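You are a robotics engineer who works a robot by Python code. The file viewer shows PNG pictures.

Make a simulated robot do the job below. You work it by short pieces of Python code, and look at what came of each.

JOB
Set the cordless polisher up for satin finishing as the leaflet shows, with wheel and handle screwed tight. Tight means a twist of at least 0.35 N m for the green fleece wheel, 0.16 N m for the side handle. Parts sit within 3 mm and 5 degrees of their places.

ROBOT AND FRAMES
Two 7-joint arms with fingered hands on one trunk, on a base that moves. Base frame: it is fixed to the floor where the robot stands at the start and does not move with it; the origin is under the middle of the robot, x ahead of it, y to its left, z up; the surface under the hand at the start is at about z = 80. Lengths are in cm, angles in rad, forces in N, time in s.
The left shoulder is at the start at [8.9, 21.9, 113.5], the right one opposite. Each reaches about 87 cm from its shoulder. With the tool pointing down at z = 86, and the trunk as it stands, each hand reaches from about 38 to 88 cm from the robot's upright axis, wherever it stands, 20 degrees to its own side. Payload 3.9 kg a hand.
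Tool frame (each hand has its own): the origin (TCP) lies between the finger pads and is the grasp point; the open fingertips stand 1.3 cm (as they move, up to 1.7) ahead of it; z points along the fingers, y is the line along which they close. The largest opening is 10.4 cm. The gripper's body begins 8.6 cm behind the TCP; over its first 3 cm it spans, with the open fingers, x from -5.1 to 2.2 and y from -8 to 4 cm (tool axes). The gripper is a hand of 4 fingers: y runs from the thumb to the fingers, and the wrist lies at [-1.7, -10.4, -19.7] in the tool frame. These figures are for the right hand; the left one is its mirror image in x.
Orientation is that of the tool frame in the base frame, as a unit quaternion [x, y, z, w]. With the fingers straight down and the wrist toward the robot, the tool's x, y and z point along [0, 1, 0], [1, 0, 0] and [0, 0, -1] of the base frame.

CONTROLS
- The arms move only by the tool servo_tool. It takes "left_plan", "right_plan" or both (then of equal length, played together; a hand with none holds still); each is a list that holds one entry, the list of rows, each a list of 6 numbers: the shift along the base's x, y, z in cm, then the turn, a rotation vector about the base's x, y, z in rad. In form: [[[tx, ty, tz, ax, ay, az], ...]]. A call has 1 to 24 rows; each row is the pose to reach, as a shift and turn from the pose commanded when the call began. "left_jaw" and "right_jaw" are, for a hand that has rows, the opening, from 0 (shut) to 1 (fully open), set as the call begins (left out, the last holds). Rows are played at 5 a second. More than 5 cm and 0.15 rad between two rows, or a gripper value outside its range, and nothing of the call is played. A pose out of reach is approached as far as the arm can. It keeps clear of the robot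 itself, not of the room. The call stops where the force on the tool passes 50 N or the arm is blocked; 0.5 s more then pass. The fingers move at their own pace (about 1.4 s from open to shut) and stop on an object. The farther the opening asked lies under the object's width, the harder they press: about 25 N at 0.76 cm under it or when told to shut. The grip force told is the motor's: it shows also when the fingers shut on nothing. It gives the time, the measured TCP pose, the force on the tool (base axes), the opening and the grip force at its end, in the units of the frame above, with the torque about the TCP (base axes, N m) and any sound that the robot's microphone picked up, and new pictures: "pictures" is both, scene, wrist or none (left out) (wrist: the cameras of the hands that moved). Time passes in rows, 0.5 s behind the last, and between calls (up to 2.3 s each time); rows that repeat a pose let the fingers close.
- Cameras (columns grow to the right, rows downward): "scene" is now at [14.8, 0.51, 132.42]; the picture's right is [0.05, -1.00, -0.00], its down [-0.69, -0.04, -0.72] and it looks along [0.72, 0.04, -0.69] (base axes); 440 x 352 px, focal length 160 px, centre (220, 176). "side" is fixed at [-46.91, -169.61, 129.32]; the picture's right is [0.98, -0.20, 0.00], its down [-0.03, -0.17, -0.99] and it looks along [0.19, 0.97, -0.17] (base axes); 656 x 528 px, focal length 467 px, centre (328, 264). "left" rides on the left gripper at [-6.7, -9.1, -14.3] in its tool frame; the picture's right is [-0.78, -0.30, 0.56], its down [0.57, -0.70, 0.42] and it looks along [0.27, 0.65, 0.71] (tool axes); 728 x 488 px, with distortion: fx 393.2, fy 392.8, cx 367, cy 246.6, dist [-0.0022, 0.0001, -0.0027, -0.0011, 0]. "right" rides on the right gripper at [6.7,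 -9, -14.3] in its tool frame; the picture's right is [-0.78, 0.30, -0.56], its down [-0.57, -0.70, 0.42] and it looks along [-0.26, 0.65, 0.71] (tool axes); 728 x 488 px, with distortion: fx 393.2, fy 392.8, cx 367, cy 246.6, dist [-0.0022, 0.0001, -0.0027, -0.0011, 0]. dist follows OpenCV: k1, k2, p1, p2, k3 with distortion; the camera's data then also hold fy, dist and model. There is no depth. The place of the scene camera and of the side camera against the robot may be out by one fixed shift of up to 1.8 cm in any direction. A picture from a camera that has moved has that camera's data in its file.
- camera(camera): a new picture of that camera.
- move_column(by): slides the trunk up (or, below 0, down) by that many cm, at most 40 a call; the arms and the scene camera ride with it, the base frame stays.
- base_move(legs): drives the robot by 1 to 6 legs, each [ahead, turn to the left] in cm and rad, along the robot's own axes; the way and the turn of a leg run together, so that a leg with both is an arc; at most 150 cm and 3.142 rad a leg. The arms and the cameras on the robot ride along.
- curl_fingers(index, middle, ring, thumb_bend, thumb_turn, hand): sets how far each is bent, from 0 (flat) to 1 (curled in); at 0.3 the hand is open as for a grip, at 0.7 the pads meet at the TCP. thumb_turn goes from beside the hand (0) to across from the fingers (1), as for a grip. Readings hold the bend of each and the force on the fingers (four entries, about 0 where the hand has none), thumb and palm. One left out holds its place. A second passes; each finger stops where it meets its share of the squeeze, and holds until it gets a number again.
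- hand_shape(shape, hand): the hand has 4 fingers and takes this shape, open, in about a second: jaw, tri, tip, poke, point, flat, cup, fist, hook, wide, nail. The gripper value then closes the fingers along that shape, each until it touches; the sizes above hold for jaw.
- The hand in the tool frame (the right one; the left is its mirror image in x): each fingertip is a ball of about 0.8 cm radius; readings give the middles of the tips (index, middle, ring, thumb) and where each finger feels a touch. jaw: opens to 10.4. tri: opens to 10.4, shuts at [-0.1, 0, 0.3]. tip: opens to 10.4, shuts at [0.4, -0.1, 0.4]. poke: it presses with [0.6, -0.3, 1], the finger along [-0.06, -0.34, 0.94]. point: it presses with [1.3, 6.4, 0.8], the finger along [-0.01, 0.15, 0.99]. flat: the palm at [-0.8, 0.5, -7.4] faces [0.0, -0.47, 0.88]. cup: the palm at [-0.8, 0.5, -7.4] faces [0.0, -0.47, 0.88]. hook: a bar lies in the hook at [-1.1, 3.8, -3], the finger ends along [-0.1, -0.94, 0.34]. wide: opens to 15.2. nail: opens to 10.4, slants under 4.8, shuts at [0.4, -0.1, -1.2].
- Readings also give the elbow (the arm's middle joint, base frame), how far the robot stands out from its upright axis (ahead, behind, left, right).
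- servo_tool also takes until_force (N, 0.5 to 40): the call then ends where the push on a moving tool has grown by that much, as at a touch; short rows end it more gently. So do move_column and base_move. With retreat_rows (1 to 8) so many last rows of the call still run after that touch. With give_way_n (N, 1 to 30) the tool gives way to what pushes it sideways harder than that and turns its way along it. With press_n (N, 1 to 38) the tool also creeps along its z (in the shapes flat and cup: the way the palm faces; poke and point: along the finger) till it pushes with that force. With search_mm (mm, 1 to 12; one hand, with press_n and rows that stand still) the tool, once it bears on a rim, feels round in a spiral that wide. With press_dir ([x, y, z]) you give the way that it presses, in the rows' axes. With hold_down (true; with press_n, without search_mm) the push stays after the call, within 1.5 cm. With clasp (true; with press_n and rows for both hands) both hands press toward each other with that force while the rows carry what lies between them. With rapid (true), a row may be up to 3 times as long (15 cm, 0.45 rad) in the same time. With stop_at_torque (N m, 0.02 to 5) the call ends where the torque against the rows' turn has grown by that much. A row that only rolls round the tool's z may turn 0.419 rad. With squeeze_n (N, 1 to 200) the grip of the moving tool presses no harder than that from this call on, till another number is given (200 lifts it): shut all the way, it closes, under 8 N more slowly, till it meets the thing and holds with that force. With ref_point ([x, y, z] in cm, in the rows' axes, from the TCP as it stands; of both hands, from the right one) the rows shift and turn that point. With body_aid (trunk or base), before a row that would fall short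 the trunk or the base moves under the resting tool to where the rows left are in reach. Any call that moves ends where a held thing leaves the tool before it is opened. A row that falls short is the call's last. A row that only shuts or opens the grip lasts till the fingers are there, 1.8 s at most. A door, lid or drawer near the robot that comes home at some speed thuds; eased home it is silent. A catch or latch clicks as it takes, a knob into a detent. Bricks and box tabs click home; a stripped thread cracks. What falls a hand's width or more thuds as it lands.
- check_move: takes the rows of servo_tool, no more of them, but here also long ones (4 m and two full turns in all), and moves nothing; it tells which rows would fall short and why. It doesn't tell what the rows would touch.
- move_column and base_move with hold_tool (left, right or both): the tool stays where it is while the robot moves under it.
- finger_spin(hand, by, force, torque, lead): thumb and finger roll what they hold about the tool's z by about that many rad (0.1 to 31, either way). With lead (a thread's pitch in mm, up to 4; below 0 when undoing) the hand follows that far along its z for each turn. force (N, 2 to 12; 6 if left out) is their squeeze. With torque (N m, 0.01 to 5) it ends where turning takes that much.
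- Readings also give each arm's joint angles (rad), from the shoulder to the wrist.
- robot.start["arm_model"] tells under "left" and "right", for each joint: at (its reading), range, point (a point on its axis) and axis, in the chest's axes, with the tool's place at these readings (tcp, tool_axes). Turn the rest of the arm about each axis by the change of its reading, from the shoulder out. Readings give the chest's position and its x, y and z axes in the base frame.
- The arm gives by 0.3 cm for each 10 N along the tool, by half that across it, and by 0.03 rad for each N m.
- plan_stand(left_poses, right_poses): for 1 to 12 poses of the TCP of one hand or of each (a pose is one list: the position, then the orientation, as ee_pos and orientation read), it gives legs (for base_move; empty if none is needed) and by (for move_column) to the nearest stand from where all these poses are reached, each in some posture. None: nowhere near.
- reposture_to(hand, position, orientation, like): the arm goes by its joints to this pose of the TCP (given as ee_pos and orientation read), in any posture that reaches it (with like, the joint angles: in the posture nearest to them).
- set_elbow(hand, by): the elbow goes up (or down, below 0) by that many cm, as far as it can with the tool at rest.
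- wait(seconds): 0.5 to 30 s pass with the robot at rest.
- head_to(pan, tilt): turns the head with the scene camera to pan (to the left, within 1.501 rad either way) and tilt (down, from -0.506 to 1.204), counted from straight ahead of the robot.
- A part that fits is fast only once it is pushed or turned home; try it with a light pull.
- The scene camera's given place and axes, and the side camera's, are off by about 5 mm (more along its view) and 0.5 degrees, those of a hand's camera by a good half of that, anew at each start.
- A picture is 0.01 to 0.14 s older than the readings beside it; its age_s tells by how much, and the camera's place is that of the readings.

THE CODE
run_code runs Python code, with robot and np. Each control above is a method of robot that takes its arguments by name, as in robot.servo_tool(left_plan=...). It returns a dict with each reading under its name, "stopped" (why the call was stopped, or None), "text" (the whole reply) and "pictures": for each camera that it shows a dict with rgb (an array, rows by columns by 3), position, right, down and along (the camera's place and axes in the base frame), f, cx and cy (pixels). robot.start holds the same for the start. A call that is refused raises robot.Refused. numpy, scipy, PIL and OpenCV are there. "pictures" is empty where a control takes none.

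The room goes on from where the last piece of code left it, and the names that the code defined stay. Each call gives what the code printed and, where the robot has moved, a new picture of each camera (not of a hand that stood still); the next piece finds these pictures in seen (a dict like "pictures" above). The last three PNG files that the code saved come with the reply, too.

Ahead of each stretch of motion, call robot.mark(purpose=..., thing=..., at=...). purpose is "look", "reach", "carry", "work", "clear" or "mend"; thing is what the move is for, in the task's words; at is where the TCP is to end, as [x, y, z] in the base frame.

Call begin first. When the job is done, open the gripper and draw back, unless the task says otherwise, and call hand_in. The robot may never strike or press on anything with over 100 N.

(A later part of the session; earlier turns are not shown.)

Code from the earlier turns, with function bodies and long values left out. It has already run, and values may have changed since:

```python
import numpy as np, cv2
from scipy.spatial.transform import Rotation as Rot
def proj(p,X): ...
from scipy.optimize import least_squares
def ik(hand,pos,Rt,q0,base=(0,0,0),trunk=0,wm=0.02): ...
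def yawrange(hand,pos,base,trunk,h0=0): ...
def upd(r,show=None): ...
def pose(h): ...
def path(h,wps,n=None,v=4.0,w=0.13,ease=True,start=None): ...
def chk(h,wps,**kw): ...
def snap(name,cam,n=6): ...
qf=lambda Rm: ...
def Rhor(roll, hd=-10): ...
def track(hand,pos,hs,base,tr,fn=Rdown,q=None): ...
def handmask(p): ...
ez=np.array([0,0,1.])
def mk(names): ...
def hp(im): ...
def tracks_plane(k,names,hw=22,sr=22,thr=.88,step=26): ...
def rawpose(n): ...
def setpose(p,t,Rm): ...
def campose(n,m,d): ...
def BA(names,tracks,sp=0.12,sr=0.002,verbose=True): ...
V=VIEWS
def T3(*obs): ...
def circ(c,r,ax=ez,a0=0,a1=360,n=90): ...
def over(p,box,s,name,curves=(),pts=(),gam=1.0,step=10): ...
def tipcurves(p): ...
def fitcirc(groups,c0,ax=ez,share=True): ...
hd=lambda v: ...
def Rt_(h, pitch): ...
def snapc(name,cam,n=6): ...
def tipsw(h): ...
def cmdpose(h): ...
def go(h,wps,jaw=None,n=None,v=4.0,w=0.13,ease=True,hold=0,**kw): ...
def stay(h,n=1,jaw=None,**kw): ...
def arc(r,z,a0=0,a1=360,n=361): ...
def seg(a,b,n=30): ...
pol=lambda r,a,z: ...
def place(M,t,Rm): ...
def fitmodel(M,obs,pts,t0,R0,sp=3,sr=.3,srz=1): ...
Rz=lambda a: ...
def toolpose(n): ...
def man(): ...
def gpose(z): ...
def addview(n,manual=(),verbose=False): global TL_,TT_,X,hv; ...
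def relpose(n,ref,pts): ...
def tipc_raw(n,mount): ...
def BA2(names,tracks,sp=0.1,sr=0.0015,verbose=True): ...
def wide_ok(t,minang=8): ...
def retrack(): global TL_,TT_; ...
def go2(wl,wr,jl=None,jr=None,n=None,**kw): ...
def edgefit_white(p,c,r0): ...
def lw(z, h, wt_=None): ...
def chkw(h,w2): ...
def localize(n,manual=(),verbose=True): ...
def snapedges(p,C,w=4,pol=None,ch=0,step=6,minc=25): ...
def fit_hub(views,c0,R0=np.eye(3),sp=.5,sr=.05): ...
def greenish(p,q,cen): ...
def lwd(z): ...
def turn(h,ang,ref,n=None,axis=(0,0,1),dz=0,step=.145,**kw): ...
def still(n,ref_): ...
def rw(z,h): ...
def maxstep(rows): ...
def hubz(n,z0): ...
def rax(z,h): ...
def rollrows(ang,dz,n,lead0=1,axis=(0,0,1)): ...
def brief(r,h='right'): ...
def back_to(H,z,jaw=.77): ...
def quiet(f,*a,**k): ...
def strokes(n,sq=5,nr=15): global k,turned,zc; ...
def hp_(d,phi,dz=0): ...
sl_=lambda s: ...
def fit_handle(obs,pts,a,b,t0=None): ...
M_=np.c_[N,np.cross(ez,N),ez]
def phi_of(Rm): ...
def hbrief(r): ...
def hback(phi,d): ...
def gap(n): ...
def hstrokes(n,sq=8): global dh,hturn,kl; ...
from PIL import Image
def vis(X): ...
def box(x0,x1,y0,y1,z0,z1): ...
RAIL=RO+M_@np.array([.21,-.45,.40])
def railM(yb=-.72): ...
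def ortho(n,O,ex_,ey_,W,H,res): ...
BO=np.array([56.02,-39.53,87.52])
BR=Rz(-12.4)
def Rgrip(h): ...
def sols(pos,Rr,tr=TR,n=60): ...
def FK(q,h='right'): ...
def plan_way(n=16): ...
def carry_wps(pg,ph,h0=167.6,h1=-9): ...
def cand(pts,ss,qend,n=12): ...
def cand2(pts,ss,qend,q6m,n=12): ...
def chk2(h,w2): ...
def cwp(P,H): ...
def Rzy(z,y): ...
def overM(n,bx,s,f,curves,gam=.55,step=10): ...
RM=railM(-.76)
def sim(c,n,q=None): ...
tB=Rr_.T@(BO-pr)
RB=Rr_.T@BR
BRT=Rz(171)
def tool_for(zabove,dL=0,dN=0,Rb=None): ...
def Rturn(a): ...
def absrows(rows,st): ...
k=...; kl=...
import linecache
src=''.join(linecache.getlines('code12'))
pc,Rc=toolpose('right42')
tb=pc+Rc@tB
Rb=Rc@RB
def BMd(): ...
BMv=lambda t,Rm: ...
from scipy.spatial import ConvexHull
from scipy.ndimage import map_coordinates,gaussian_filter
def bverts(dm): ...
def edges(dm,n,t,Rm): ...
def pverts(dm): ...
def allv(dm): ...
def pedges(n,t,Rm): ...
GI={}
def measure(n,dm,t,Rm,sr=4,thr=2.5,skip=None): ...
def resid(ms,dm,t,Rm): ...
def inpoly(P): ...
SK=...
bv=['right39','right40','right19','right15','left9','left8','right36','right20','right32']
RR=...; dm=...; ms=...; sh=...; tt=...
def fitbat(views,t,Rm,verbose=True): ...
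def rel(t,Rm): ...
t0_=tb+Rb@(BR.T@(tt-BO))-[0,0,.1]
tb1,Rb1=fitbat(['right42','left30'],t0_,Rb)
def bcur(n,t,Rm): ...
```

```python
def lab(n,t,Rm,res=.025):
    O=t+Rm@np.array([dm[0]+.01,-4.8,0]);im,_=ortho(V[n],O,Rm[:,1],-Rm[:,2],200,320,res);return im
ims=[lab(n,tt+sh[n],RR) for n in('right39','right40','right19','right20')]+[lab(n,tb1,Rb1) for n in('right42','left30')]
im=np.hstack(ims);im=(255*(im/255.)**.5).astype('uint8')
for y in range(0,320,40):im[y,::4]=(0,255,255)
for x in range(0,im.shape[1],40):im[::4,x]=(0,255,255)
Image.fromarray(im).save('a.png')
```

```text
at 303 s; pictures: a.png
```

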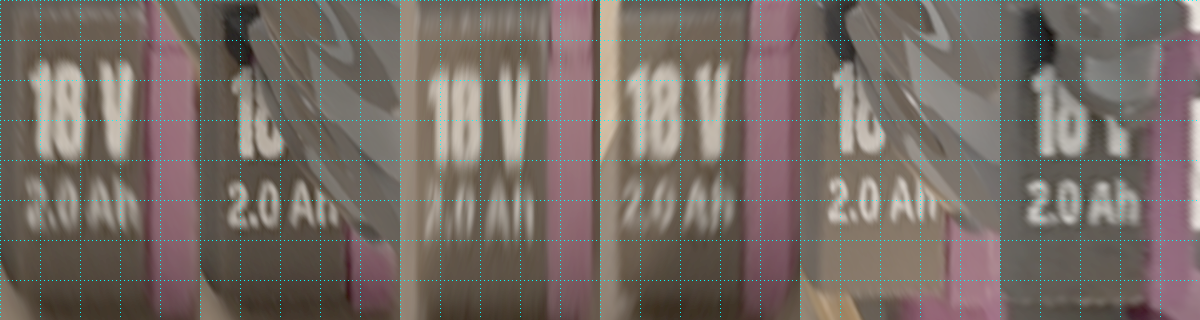

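```python
def hpf(im):
    g=(255*(im/255.)**.7).mean(2).astype(np.float32);return g-cv2.GaussianBlur(g,(0,0),12)
REF=hpf(lab('right40',tt+sh['right40'],RR))
PATCH=[(20,170,60,240),(55,170,85,240),(86,170,112,240),(25,115,62,168)]
def labpts(n,t,Rm,show=False):
    G=hpf(lab(n,t,Rm));out=[]
    for x0,y0,x1,y1 in PATCH:
        c=cv2.matchTemplate(G[y0-14:y1+14,x0-10:x1+10],REF[y0:y1,x0:x1],cv2.TM_CCOEFF_NORMED);c=cv2.resize(c,None,fx=5,fy=5,interpolation=cv2.INTER_CUBIC);j,i=np.unravel_index(c.argmax(),c.shape)
        dx=(i+.5)/5-.5-10;dy=(j+.5)/5-.5-14
        Xl=np.array([dm[0]+.01,-4.8+.025*(x0+x1)/2,-.025*(y0+y1)/2]);uv=proj(V[n],t+Rm@(Xl+[0,dx*.025,-dy*.025]))[0]
        if show:print(n,round(float(c.max()),2),round(dx*.025,2),round(dy*.025,2))
        if c.max()>.65:out.append((n,Xl,uv))
    return out
for n in('right39','right19'):labpts(n,tt+sh[n],RR,True)
def fitbat(views,t,Rm,sr0=4):
    t=t.copy();Rm=Rm.copy()
    for it in range(4):
        ms=sum([measure(n,dm,t,Rm,sr=(sr0 if it==0 else 2.5)*(1 if n.startswith('right') else .6),thr=2.,skip=SK.get(n)) for n in views],[])
        lp=sum([labpts(n,t,Rm) for n in views],[])
        def f(x):
            t2=t+x[:3];R2=Rot.from_rotvec(x[3:]).as_matrix()@Rm
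            e=np.r_[resid(ms,dm,t2,R2)/.35,np.concatenate([proj(V[n],t2+R2@X)[0]-uv for n,X,uv in lp])/.25];return np.r_[e*np.sqrt(np.log1p(e*e/4+1e-9)/(e*e/4+1e-9)),x[:3]/.5,x[3:]/.05]
        s=least_squares(f,np.zeros(6),x_scale=[.1]*3+[.02]*3);x=s.x;t=t+x[:3];Rm=Rot.from_rotvec(x[3:]).as_matrix()@Rm
    for n in views:
        e=resid([m for m in ms if m[0]==n],dm,t,Rm);print(n,len(e),np.median(np.abs(e)).round(2),(np.abs(e)<.7).mean().round(2),[(proj(V[n],t+Rm@X)[0]-uv).round(1).tolist() for m,X,uv in lp if m==n])
    rel(t,Rm);return t,Rm
s40=SK['right40'];bad=inpoly([[235,330],[275,325],[275,380],[235,385]])
SK['right42']=lambda c:s40(c) or (bad(c) and c[1]<375 and c[0]<272 and c[1]<376-(c[0]-244)*.9)
tb1,Rb1=fitbat(['right42','left30'],tb1,Rb1)
_=fitbat(['right42'],tb1,Rb1)
_=overM('right42',(235,240,435,450),5,'a.png',bcur('right42',tb1,Rb1)+place(RM,RAIL,M_),gam=.45)
_=overM('right40',(235,240,435,450),5,'b.png',bcur('right40',tt+sh['right40'],RR),gam=.45)
```

```text
right39 0.88 -0.04 -0.04
right39 0.92 -0.04 -0.01
right39 0.94 -0.04 -0.01
right39 0.94 -0.04 -0.01
right19 0.75 -0.11 0.13
right19 0.81 -0.11 0.15
right19 0.84 -0.09 0.16
right19 0.9 -0.11 0.19
right42 55 0.25 0.91 [[0.0, 0.1], [-0.0, 0.1], [0.0, -0.1], [-0.2, -0.4]]
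left30 37 0.25 0.76 [[0.3, 0.0], [0.2, 0.0], [-0.0, -0.1], [-0.1, 0.0]]
lip bottom vs rail (N,L,z) [-0.16 -0.46  0.94] top [ 0.   -0.59  8.43] rot err deg (N,L,z) [ 1.    1.25 -1.03]
right42 55 0.23 0.91 [[-0.0, 0.1], [-0.0, 0.1], [-0.0, 0.1], [-0.2, -0.3]]
lip bottom vs rail (N,L,z) [-0.17 -0.45  0.97] top [-0.02 -0.58  8.46] rot err deg (N,L,z) [ 1.    1.17 -1.09]
at 303 s; pictures: a.png, b.png
```

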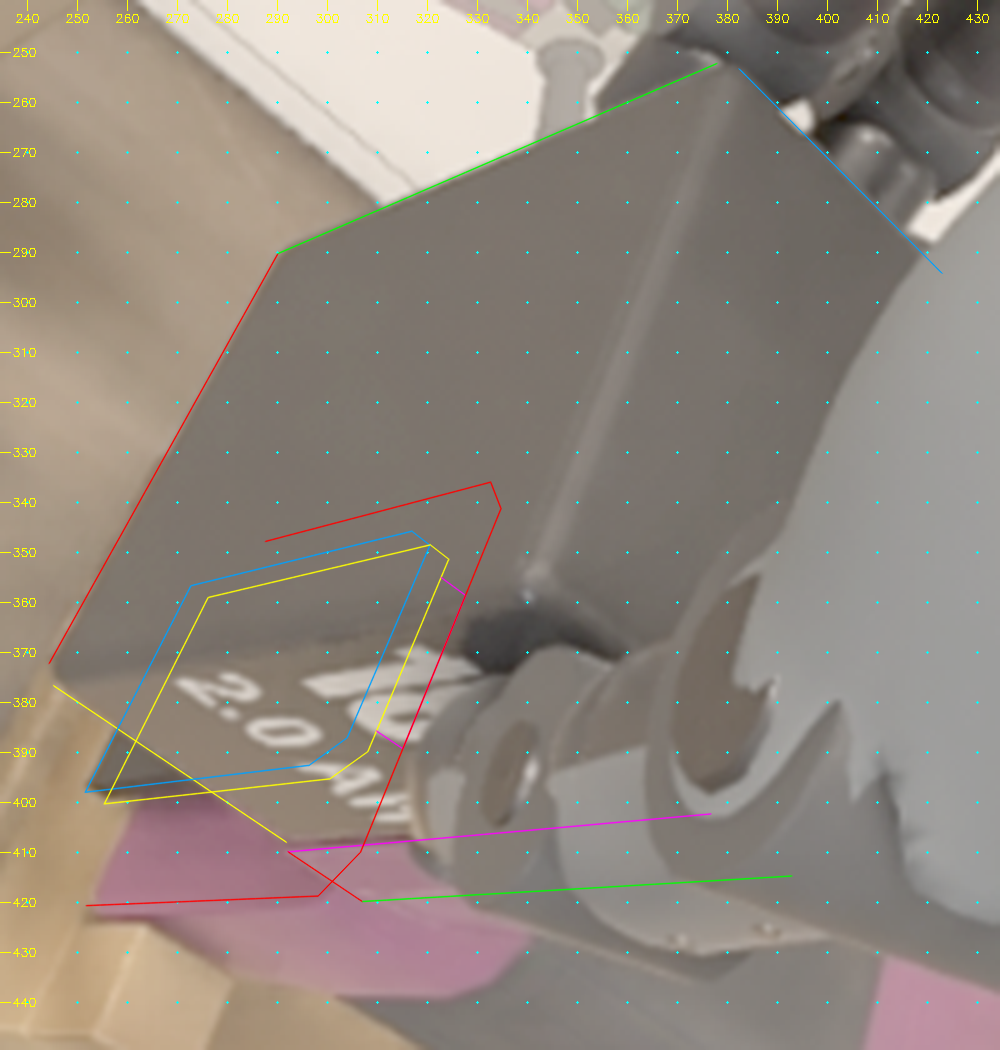

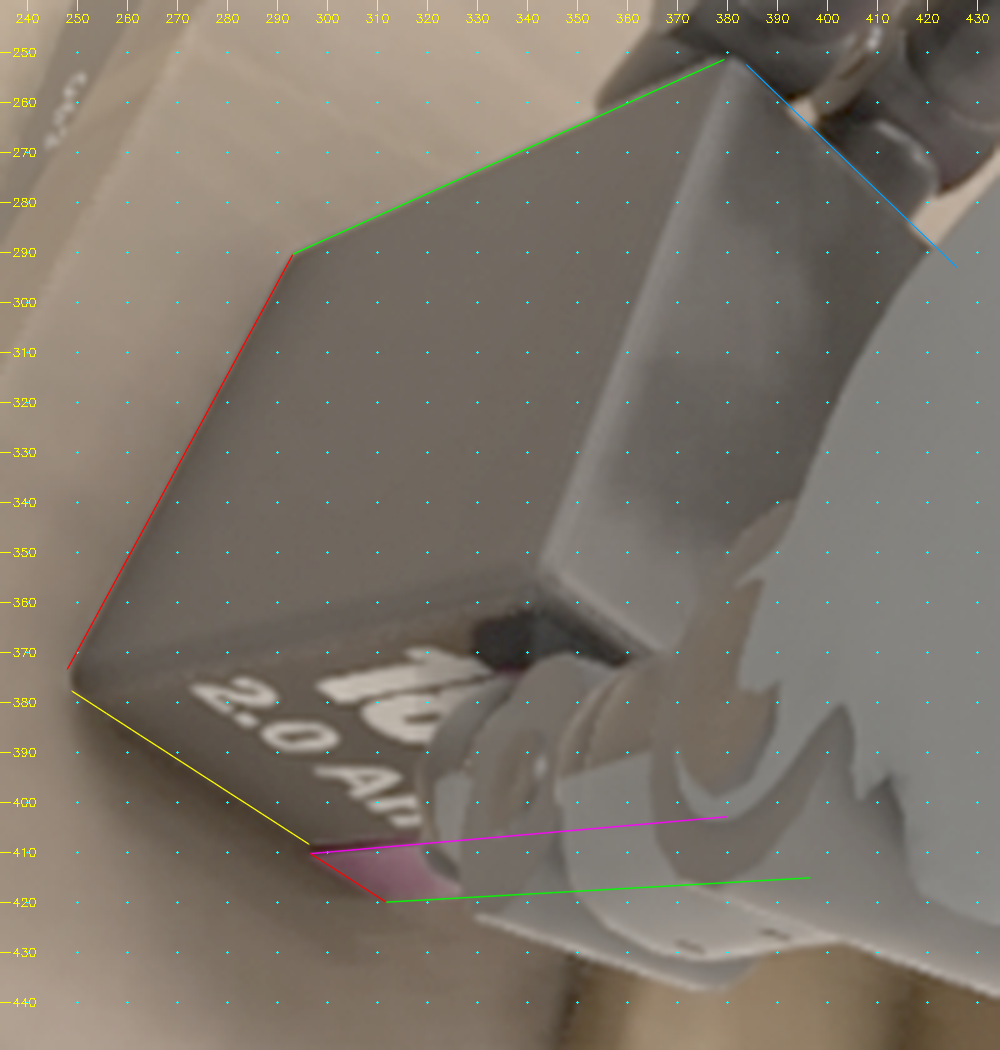

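```python
def correct(t,Rm,dz,L=-.67,gain=1.,n=3,**kw):
    lip=t+Rm@[0,0,dm[7]];tgt=RAIL+M_@np.array([0,L,dz]);rv=Rot.from_matrix(BRT@Rm.T).as_rotvec()*gain
    pc,_=toolpose('right%d'%k);d=tgt+Rot.from_rotvec(rv).apply(pc-lip)-pc
    return d,rv
d,rv=correct(tb1,Rb1,.35,gain=.85);print(d,rv)
PSEAT=cmdpose('right')[0]+d-ez*6.65
robot.mark(purpose="carry",thing="battery",at=[float(x) for x in PSEAT])
rows=[[float(x) for x in np.r_[d*s,rv*s]] for s in(.4,.8,1)]
r=upd(robot.servo_tool(right_plan=[rows]),'right')
k+=1;snapc('right%d'%k,'right',8);kl+=1;snapc('left%d'%kl,'left',8);still('left%d'%kl,'left30')
rn,ln='right%d'%k,'left%d'%kl;localize(rn);SK[rn]=SK['right42'];SK[ln]=SK['left30']
pc0,Rc0=toolpose('right42');tB1=Rc0.T@(tb1-pc0);RB1=Rc0.T@Rb1
pc,Rc=toolpose(rn);rel(pc+Rc@tB1,Rc@RB1)
tb2,Rb2=fitbat([rn,ln],pc+Rc@tB1,Rc@RB1,sr0=2.5)
_=overM(ln,(255,55,365,145),10,'b.png',bcur(ln,tb2,Rb2)+place(RM,RAIL,M_),gam=.45)
_=over(V[rn],(235,350,355,450),9,'c.png',gam=.45)
```

```text
[-0.01570423 -0.11624123 -0.62854596] [-0.0174905  -0.01604288  0.01526849]
right pos [59.57 -7.65 97.01] y [ 0.989 -0.149  0.008] z [-0.02  -0.185 -0.983] F [-0.2, 0.5, -4.0] T [-0.01, 0.01, 0.0] open 4.89 grip 21.7 ff [10.3, 9.9, 0.0, 0.0, 20.4, 0.0]
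   tips [[0.99, 3.45, 0.42], [-1.08, 3.39, 0.39], [-2.98, -0.41, -6.42], [0.07, -3.46, 0.35]] q [1.403, 0.738, -1.742, 1.908, -2.426, 1.386, -1.339] elbow [48.92, -32.45, 136.01]
   stopped: None | t 303.7 base [12.45, 0.27, -0.004] chest [13.26, 0.02, 136.26]
    ["right joints allow a turn about the tool's z of: [5.585, -1.047]"]
d [ 0.059 -0.     0.019 -0.     0.001  0.001]
right43 53 pts, med err 0.11
lip bottom vs rail (N,L,z) [-0.12 -0.89  0.27] top [-0.09 -0.94  7.76] rot err deg (N,L,z) [ 0.32  0.25 -0.13]
right43 54 0.27 0.93 [[-0.0, -0.1], [-0.0, -0.1], [-0.0, -0.2], [-0.1, -0.7]]
left31 44 0.26 0.77 [[0.3, -0.1], [0.2, -0.2], [0.2, -0.2], [0.1, 0.0]]
lip bottom vs rail (N,L,z) [-0.13 -0.89  0.27] top [-0.07 -0.94  7.76] rot err deg (N,L,z) [ 0.36  0.47 -0.24]
at 304 s; pictures: scene, right, side, b.png, c.png
```

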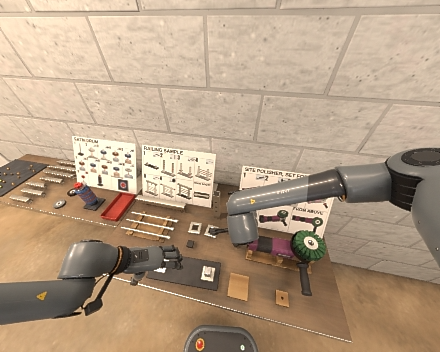

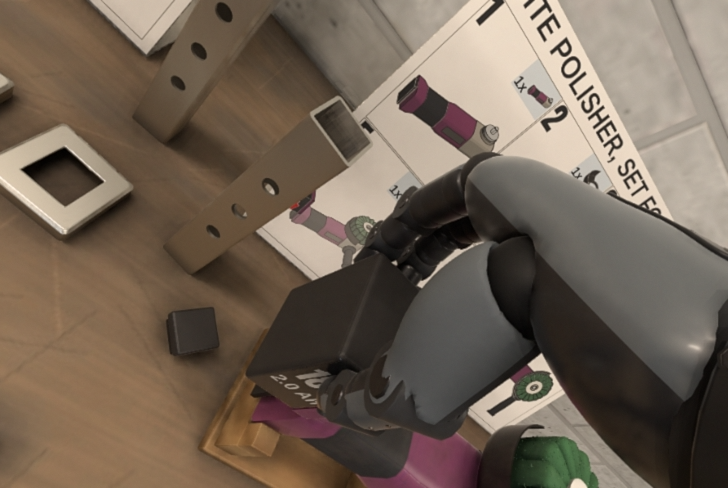

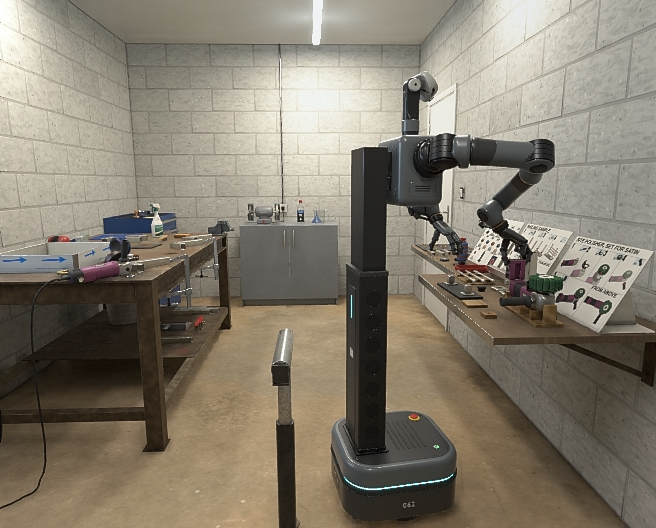

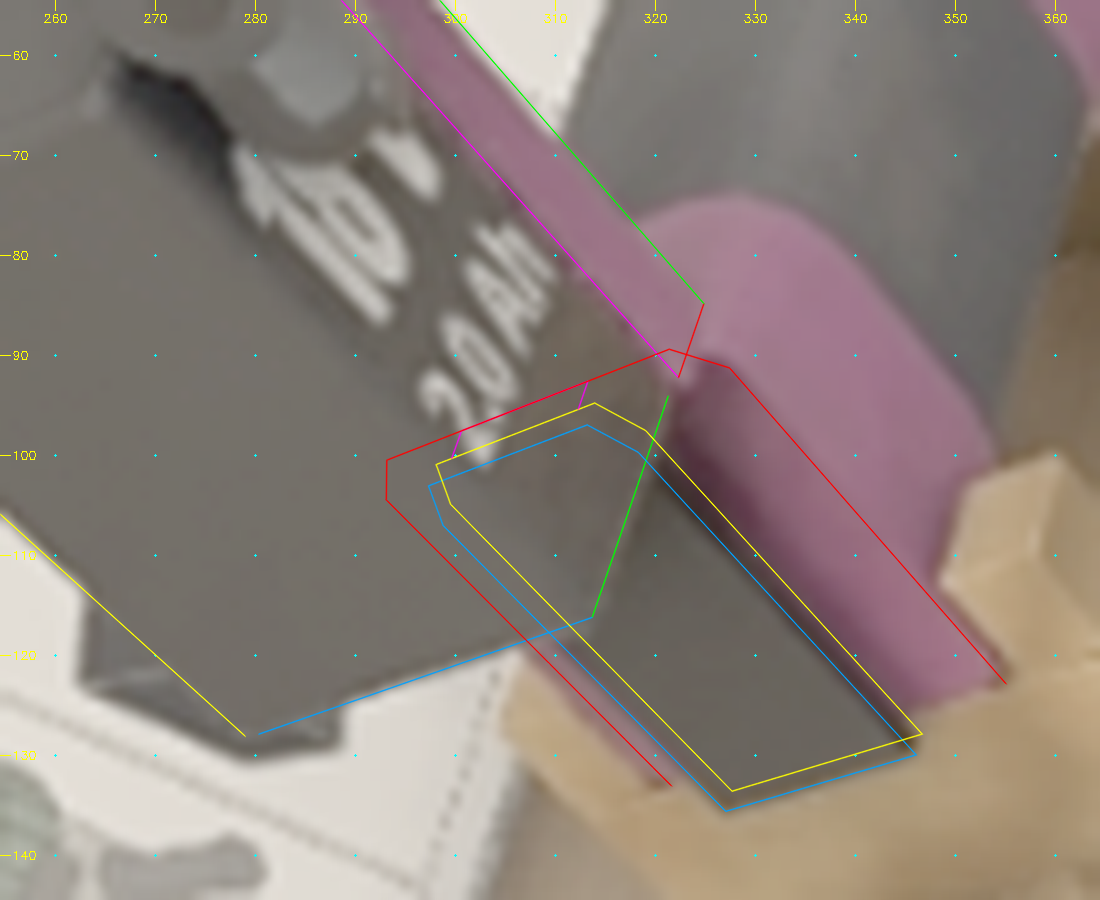

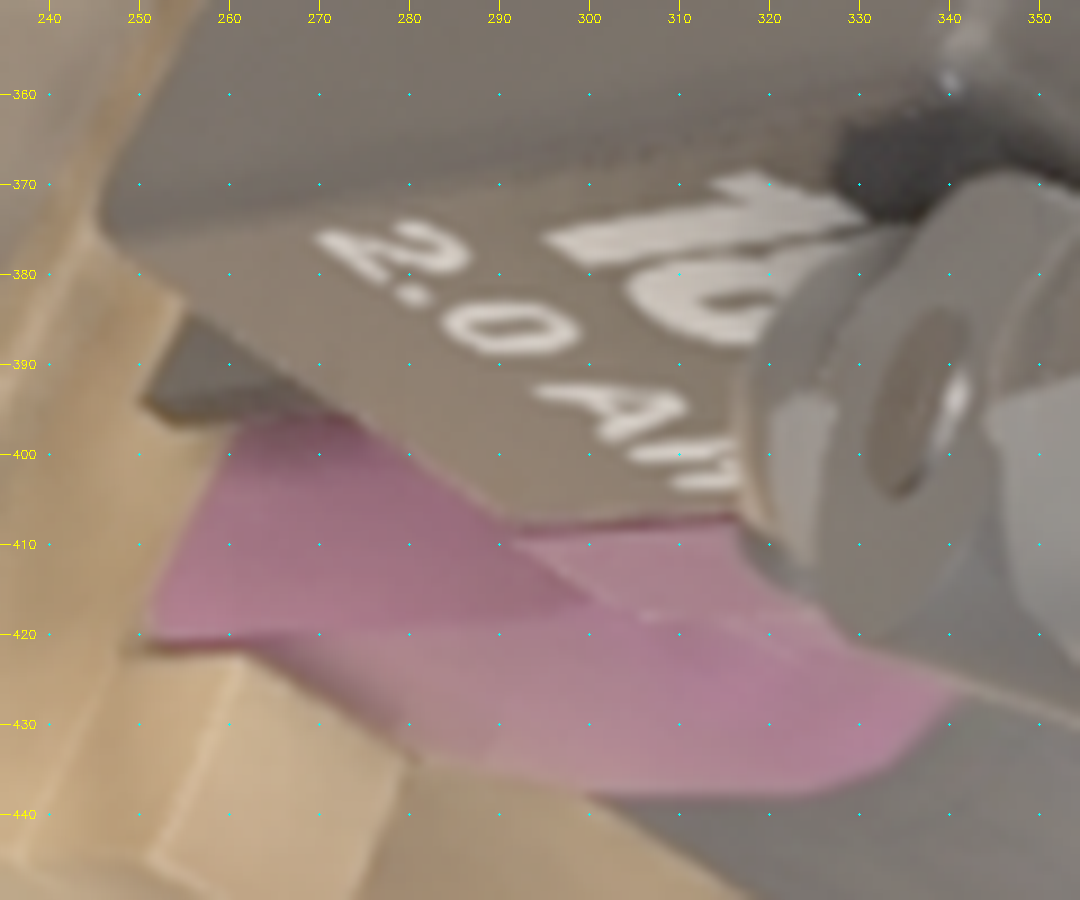

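```python
for n,X,u_,v_ in[(rn,[-1.59,0,-6],250.0,394.1),(rn,[-1.59,-.34,-6],253.5,397.4),(ln,[1.59,0,-6],327,135.7),(ln,[-1.59,0,-6],345.6,129.7)]:
    Xw=RAIL+M_@X;uv=proj(V[n],Xw)[0];J=np.array([proj(V[n],Xw+M_[:,i]*.1)[0]-uv for i in range(3)]).T*10
    print(n,uv.round(1),(np.array([u_,v_])-uv).round(1),'as N,L shift',np.linalg.solve(J[:,:2],np.array([u_,v_])-uv).round(2))
print(cmdpose('right')[0],pose('right')[0],toolpose(rn)[0])
_=overM(rn,(235,350,355,450),9,'c.png',bcur(rn,tb2,Rb2)+place(RM,RAIL,M_),gam=.45)
```

```text
right43 [249.4 395.4] [ 0.6 -1.3] as N,L shift [0.09 0.  ]
right43 [253.4 397.9] [ 0.1 -0.5] as N,L shift [0.03 0.01]
left31 [327.1 135.6] [-0.1  0.1] as N,L shift [0.01 0.01]
left31 [346.1 130. ] [-0.5 -0.3] as N,L shift [ 0.11 -0.08]
[59.60129716 -7.7537582  96.9623938 ] [59.57 -7.65 97.01] [59.65825227 -7.72933011 96.92833292]
at 304 s; pictures: scene, side, c.png
```

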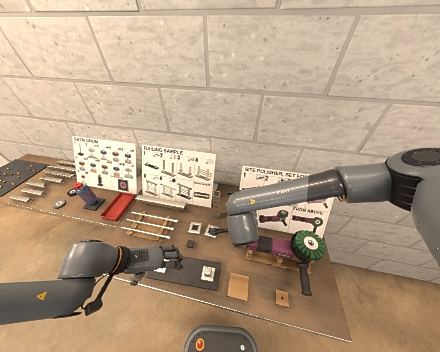

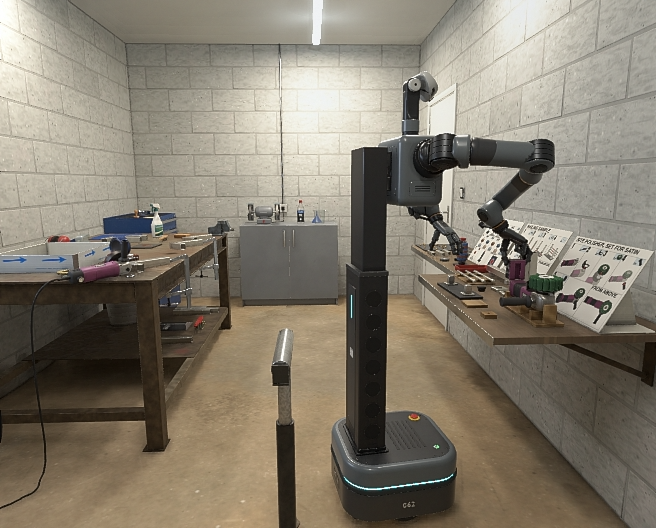

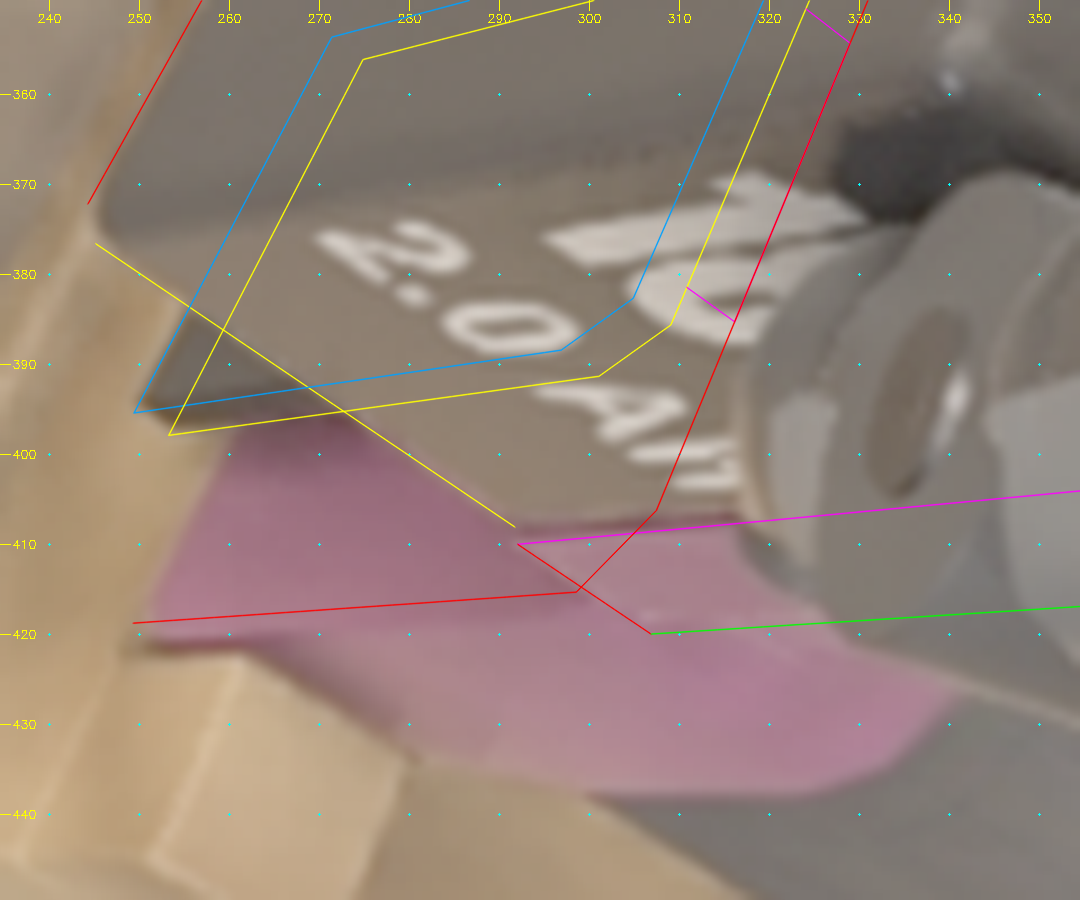

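```python
d,rv=correct(tb2,Rb2,.17,L=-.665,gain=.7);print(M_.T@d,rv)
robot.mark(purpose="work",thing="battery",at=[float(x) for x in cmdpose('right')[0]+d-ez*6.5])
zs=np.r_[0,.1,.22,.36,.52,.7,.9,1.15,1.5,1.95,2.45,2.95,3.45,3.95,4.45,4.9,5.3]
rows=[[float(x) for x in np.r_[d*.6,rv*.6]]]+[[float(x) for x in np.r_[d-ez*z,rv]] for z in zs]
r=upd(robot.servo_tool(right_plan=[rows],until_force=5),'right')
def look(fit=True):
    global k,kl,rn,ln,tb2,Rb2
    k+=1;snapc('right%d'%k,'right',8);kl+=1;snapc('left%d'%kl,'left',8);still('left%d'%kl,'left30')
    rn,ln='right%d'%k,'left%d'%kl;localize(rn);SK[rn]=SK['right42']
    pc,Rc=toolpose(rn);rel(pc+Rc@tB1,Rc@RB1)
    uv=proj(V[ln],pc)[0]-proj(V['left30'],pc0)[0];SK[ln]=lambda c,uv=uv:SK['left30'](c-uv)
    tb2,Rb2=fitbat([rn,ln],pc+Rc@tB1,Rc@RB1,sr0=3) if fit else (pc+Rc@tB1,Rc@RB1)
    overM(ln,(255,55,375,175),9,'b.png',bcur(ln,tb2,Rb2)+place(RM,RAIL,M_),gam=.45)
    over(V[ln],(255,55,375,175),9,'a.png',gam=.45)
    over(V[rn],(215,340,355,460),8,'c.png',gam=.45)
look()
```

```text
[ 0.08954433  0.25395813 -0.1105051 ] [-0.00528045 -0.00503168  0.0029455 ]
right pos [59.87 -7.58 92.29] y [ 0.989 -0.144  0.018] z [-0.01  -0.193 -0.981] F [0.4, -0.3, -4.9] T [0.01, 0.09, -0.09] open 4.9 grip 22.2 ff [10.6, 9.8, 0.0, 0.1, 21.1, 0.0]
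   tips [[0.99, 3.45, 0.42], [-1.08, 3.39, 0.39], [-2.98, -0.41, -6.42], [0.07, -3.46, 0.35]] q [1.332, 0.654, -1.787, 1.801, -2.508, 1.347, -1.307] elbow [49.53, -31.03, 132.81]
   stopped: stopped in row 18 (right hand): the force on the tool changed by as much as was asked; the commanded pose now lies on the row's line, as far along as the tool got | t 307.8 base [12.45, 0.27, -0.004] chest [13.23, 0.02, 136.25]
    ["right joints allow a turn about the tool's z of: [5.411, -1.222]", "stopped in row 18 (right hand): the force on the tool changed by as much as was asked; the commanded pose now lies on the row's line, as far along as the tool got"]
d [ 0.059  0.029 -0.025  0.002 -0.    -0.001]
right44 60 pts, med err 0.09
lip bottom vs rail (N,L,z) [ 0.07 -0.72 -4.37] top [ 0.04 -0.72  3.12] rot err deg (N,L,z) [-0.07 -0.24  0.12]
right44 53 0.24 0.87 [[0.0, -0.0], [0.0, -0.1], [0.2, -0.2], [-0.2, -0.3]]
left32 37 0.35 0.73 [[0.6, 0.1], [0.5, -0.0], [0.4, -0.1], [0.4, 0.1]]
lip bottom vs rail (N,L,z) [ 0.04 -0.71 -4.39] top [ 0.03 -0.72  3.1 ] rot err deg (N,L,z) [ 0.08 -0.07 -0.13]
at 308 s; pictures: scene, right, side, b.png, a.png, c.png
```

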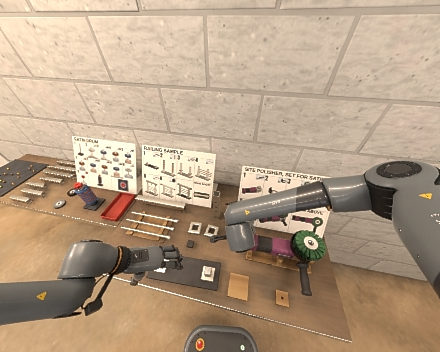

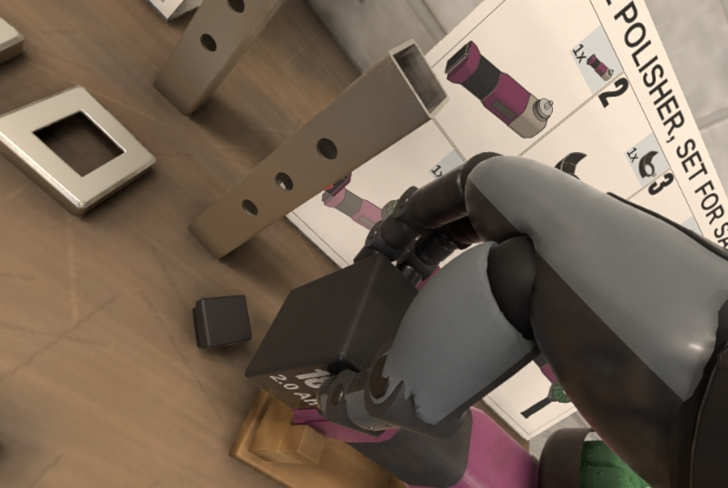

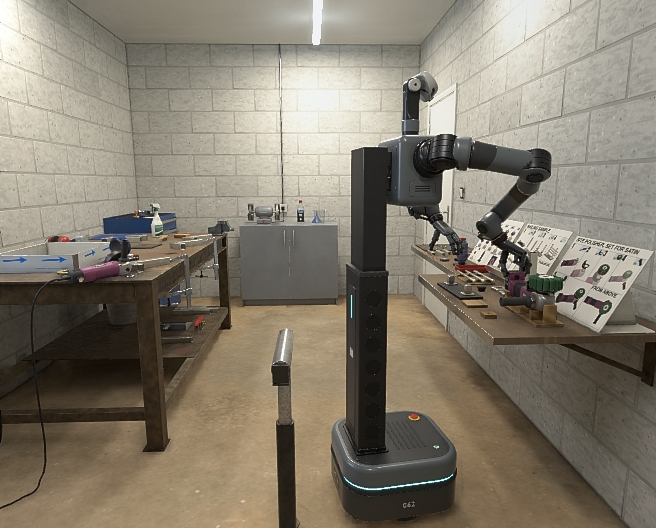

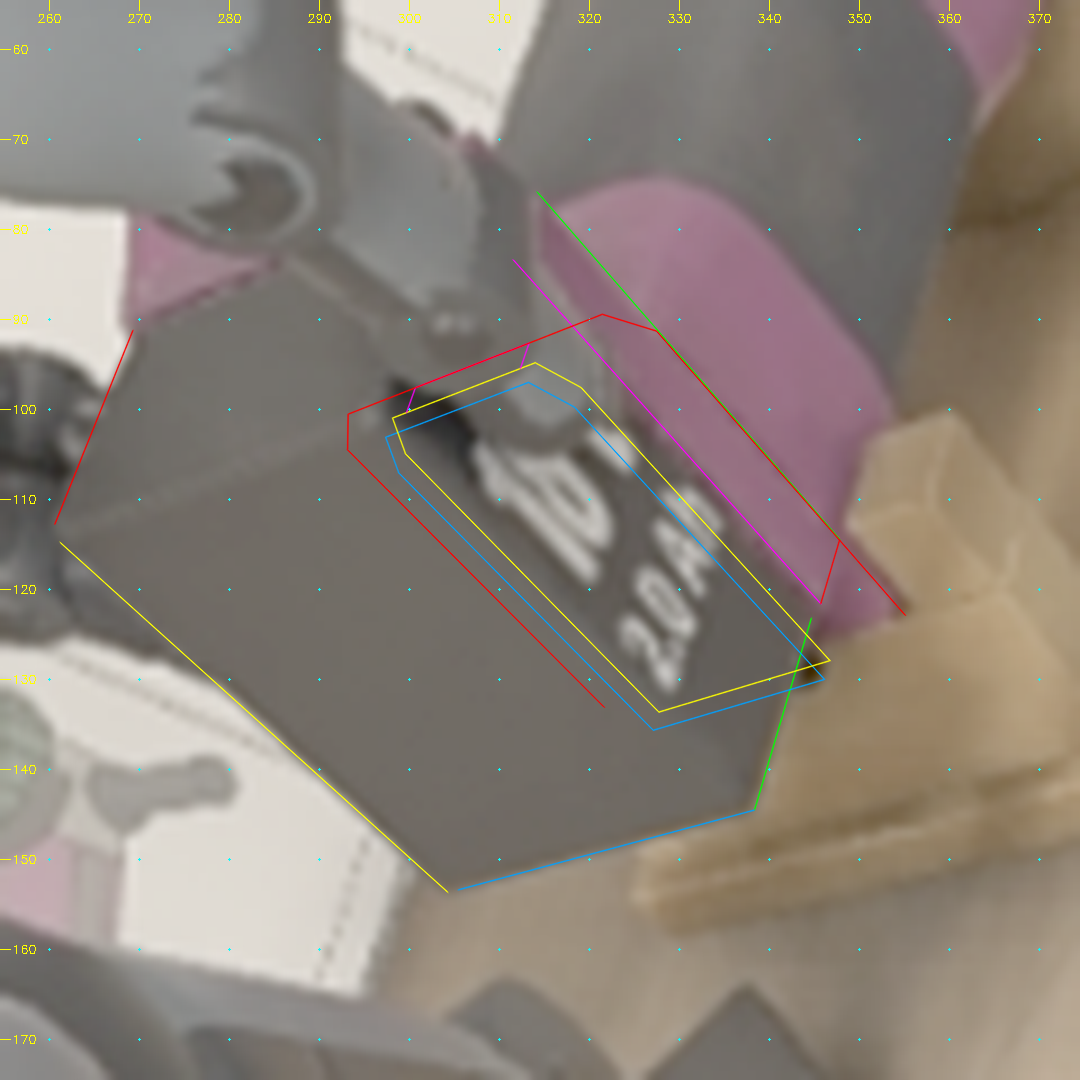

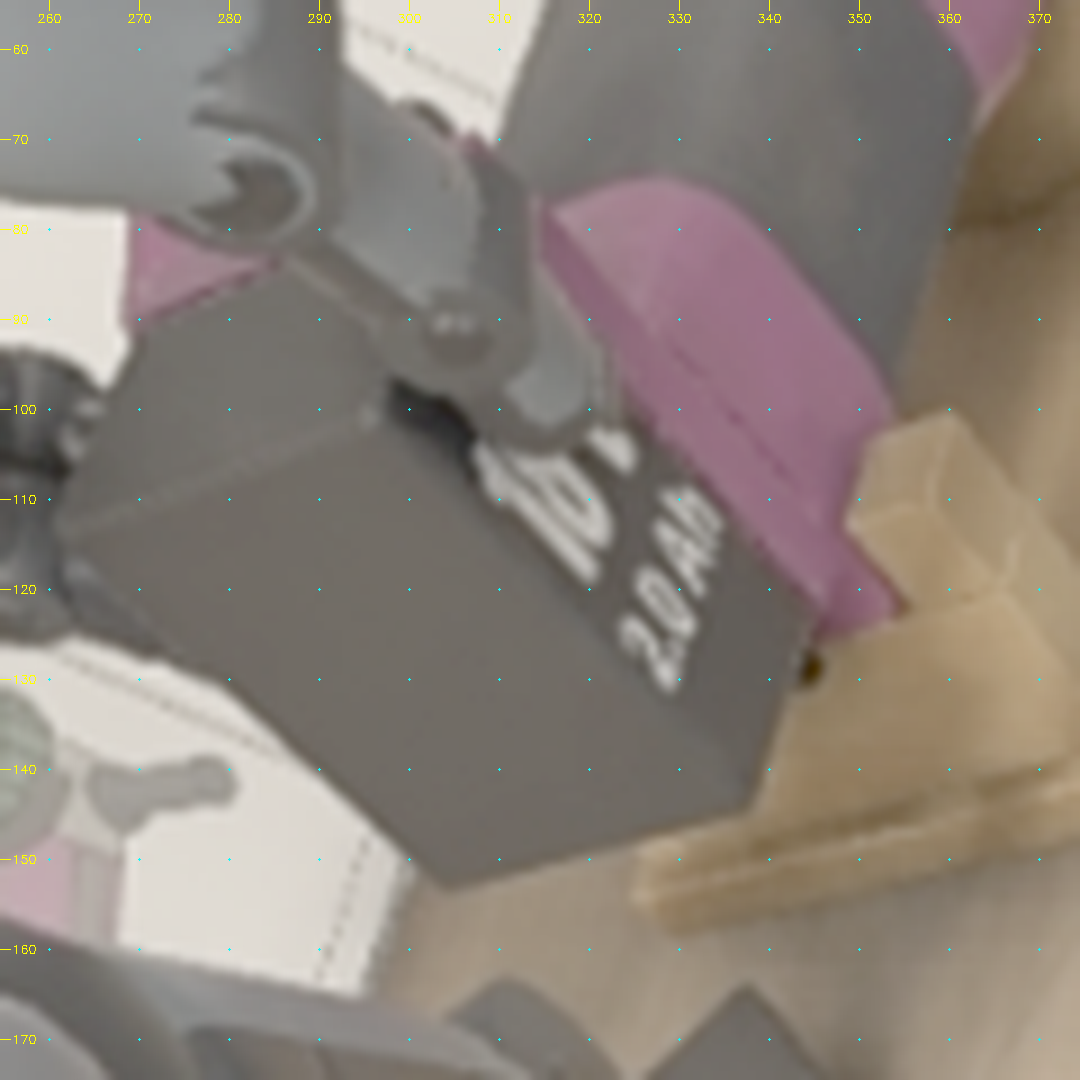

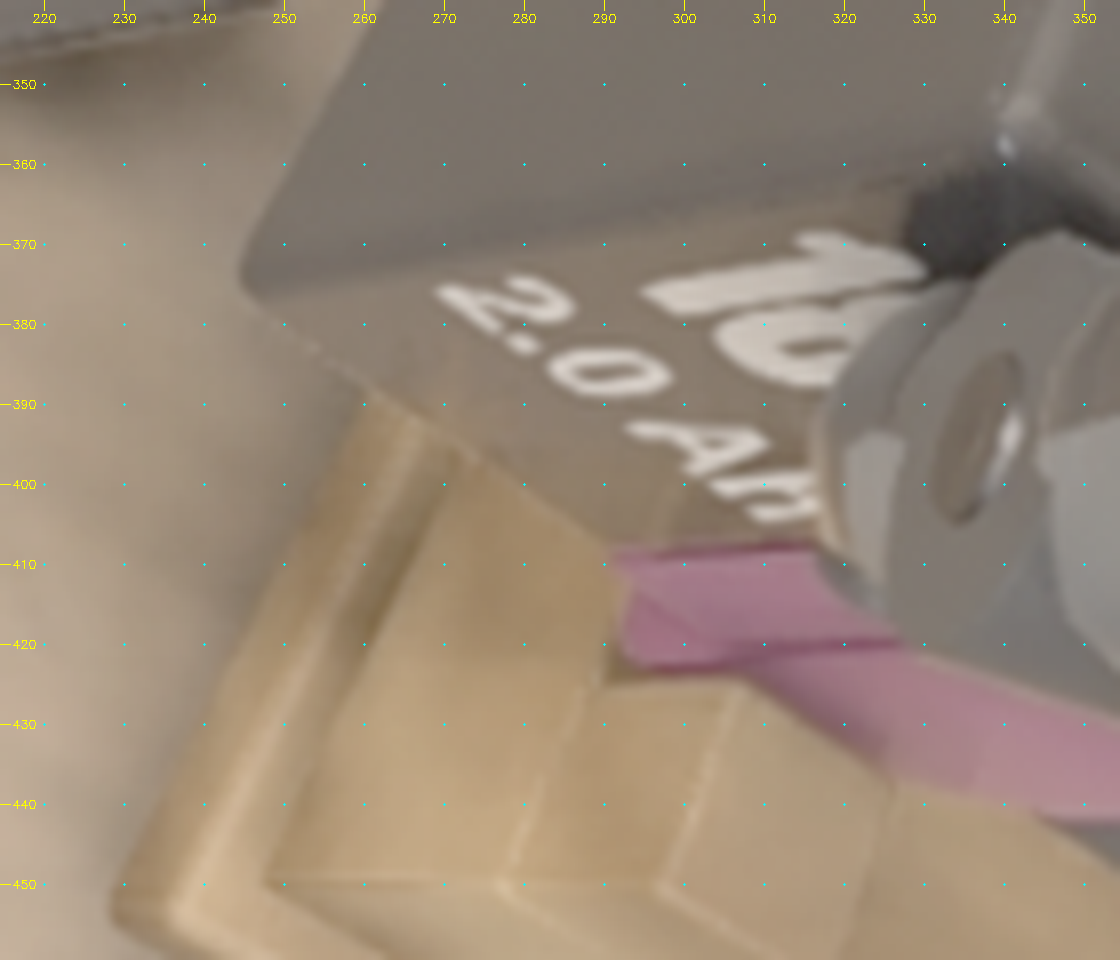

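```python
for nm,o in dict(outer=[('right5',200.3,166.7),('right10',224,224),('right44',296.7,450),('left11',388.5,159),('left32',357.5,110.3)],
                 inner=[('right5',176.5,146),('right10',214.5,203.5),('right44',306.3,425.2),('left11',378.3,164),('left32',348.8,112.7)],
                 base=[('right5',188.3,189),('right44',277,450),('left32',366,120.7)]).items():
    X,e=T3(*o);print(nm,(M_.T@(X-RAIL)).round(2),e)
```

```text
outer [-4.42 -0.77 -4.3 ] [0.07, 0.01, 0.02, 0.03, 0.04]
inner [-3.12 -0.72 -4.24] [0.02, 0.07, 0.01, 0.08, 0.02]
base [-4.42 -0.77 -6.11] [0.05, 0.01, 0.06]
at 308 s; pictures: none, as the robot has not moved
```

```python
robot.mark(purpose="work",thing="battery",at=[float(x) for x in cmdpose('right')[0]-ez*1.9])
zs=np.r_[.25,.55,.85,1.1,1.3,1.5,1.65,1.8,1.95,2.1,2.25,2.4,2.55,2.7]
rows=[[0.,0.,float(-z),0.,0.,0.] for z in zs]
r=upd(robot.servo_tool(right_plan=[rows],until_force=20),'right')
look()
```

```text
right pos [59.8  -7.49 90.17] y [ 0.989 -0.147  0.021] z [-0.007 -0.193 -0.981] F [-0.6, -0.3, 10.1] T [-0.01, 0.11, -0.14] open 4.86 grip 21.7 ff [10.8, 10.8, 0.1, 0.0, 22.4, 0.0]
   tips [[0.99, 3.45, 0.42], [-1.08, 3.39, 0.39], [-2.98, -0.41, -6.42], [0.07, -3.46, 0.35]] q [1.297, 0.616, -1.803, 1.744, -2.543, 1.325, -1.293] elbow [49.3, -30.33, 131.56]
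   stopped: None | t 310.9 base [12.45, 0.27, -0.004] chest [13.04, 0.07, 136.28]
    ["right joints allow a turn about the tool's z of: [5.411, -2.094]", 'heard: snap']
d [ 0.076 -0.022  0.002  0.001  0.001  0.001]
right45 57 pts, med err 0.1
lip bottom vs rail (N,L,z) [ 0.12 -0.62 -6.45] top [ 0.06 -0.62  1.04] rot err deg (N,L,z) [-0.04 -0.48  0.08]
right45 52 0.28 0.83 [[-0.1, -0.0], [-0.1, 0.0], [-0.1, -0.1], [-0.1, -0.7]]
left33 35 0.61 0.63 [[0.5, -0.4], [0.4, -0.5], [0.4, -0.5], [0.2, -0.5]]
lip bottom vs rail (N,L,z) [-0.02 -0.7  -6.26] top [ 0.04 -0.61  1.23] rot err deg (N,L,z) [-0.7   0.51 -0.5 ]
at 311 s; pictures: scene, right, side, b.png, a.png, c.png
```

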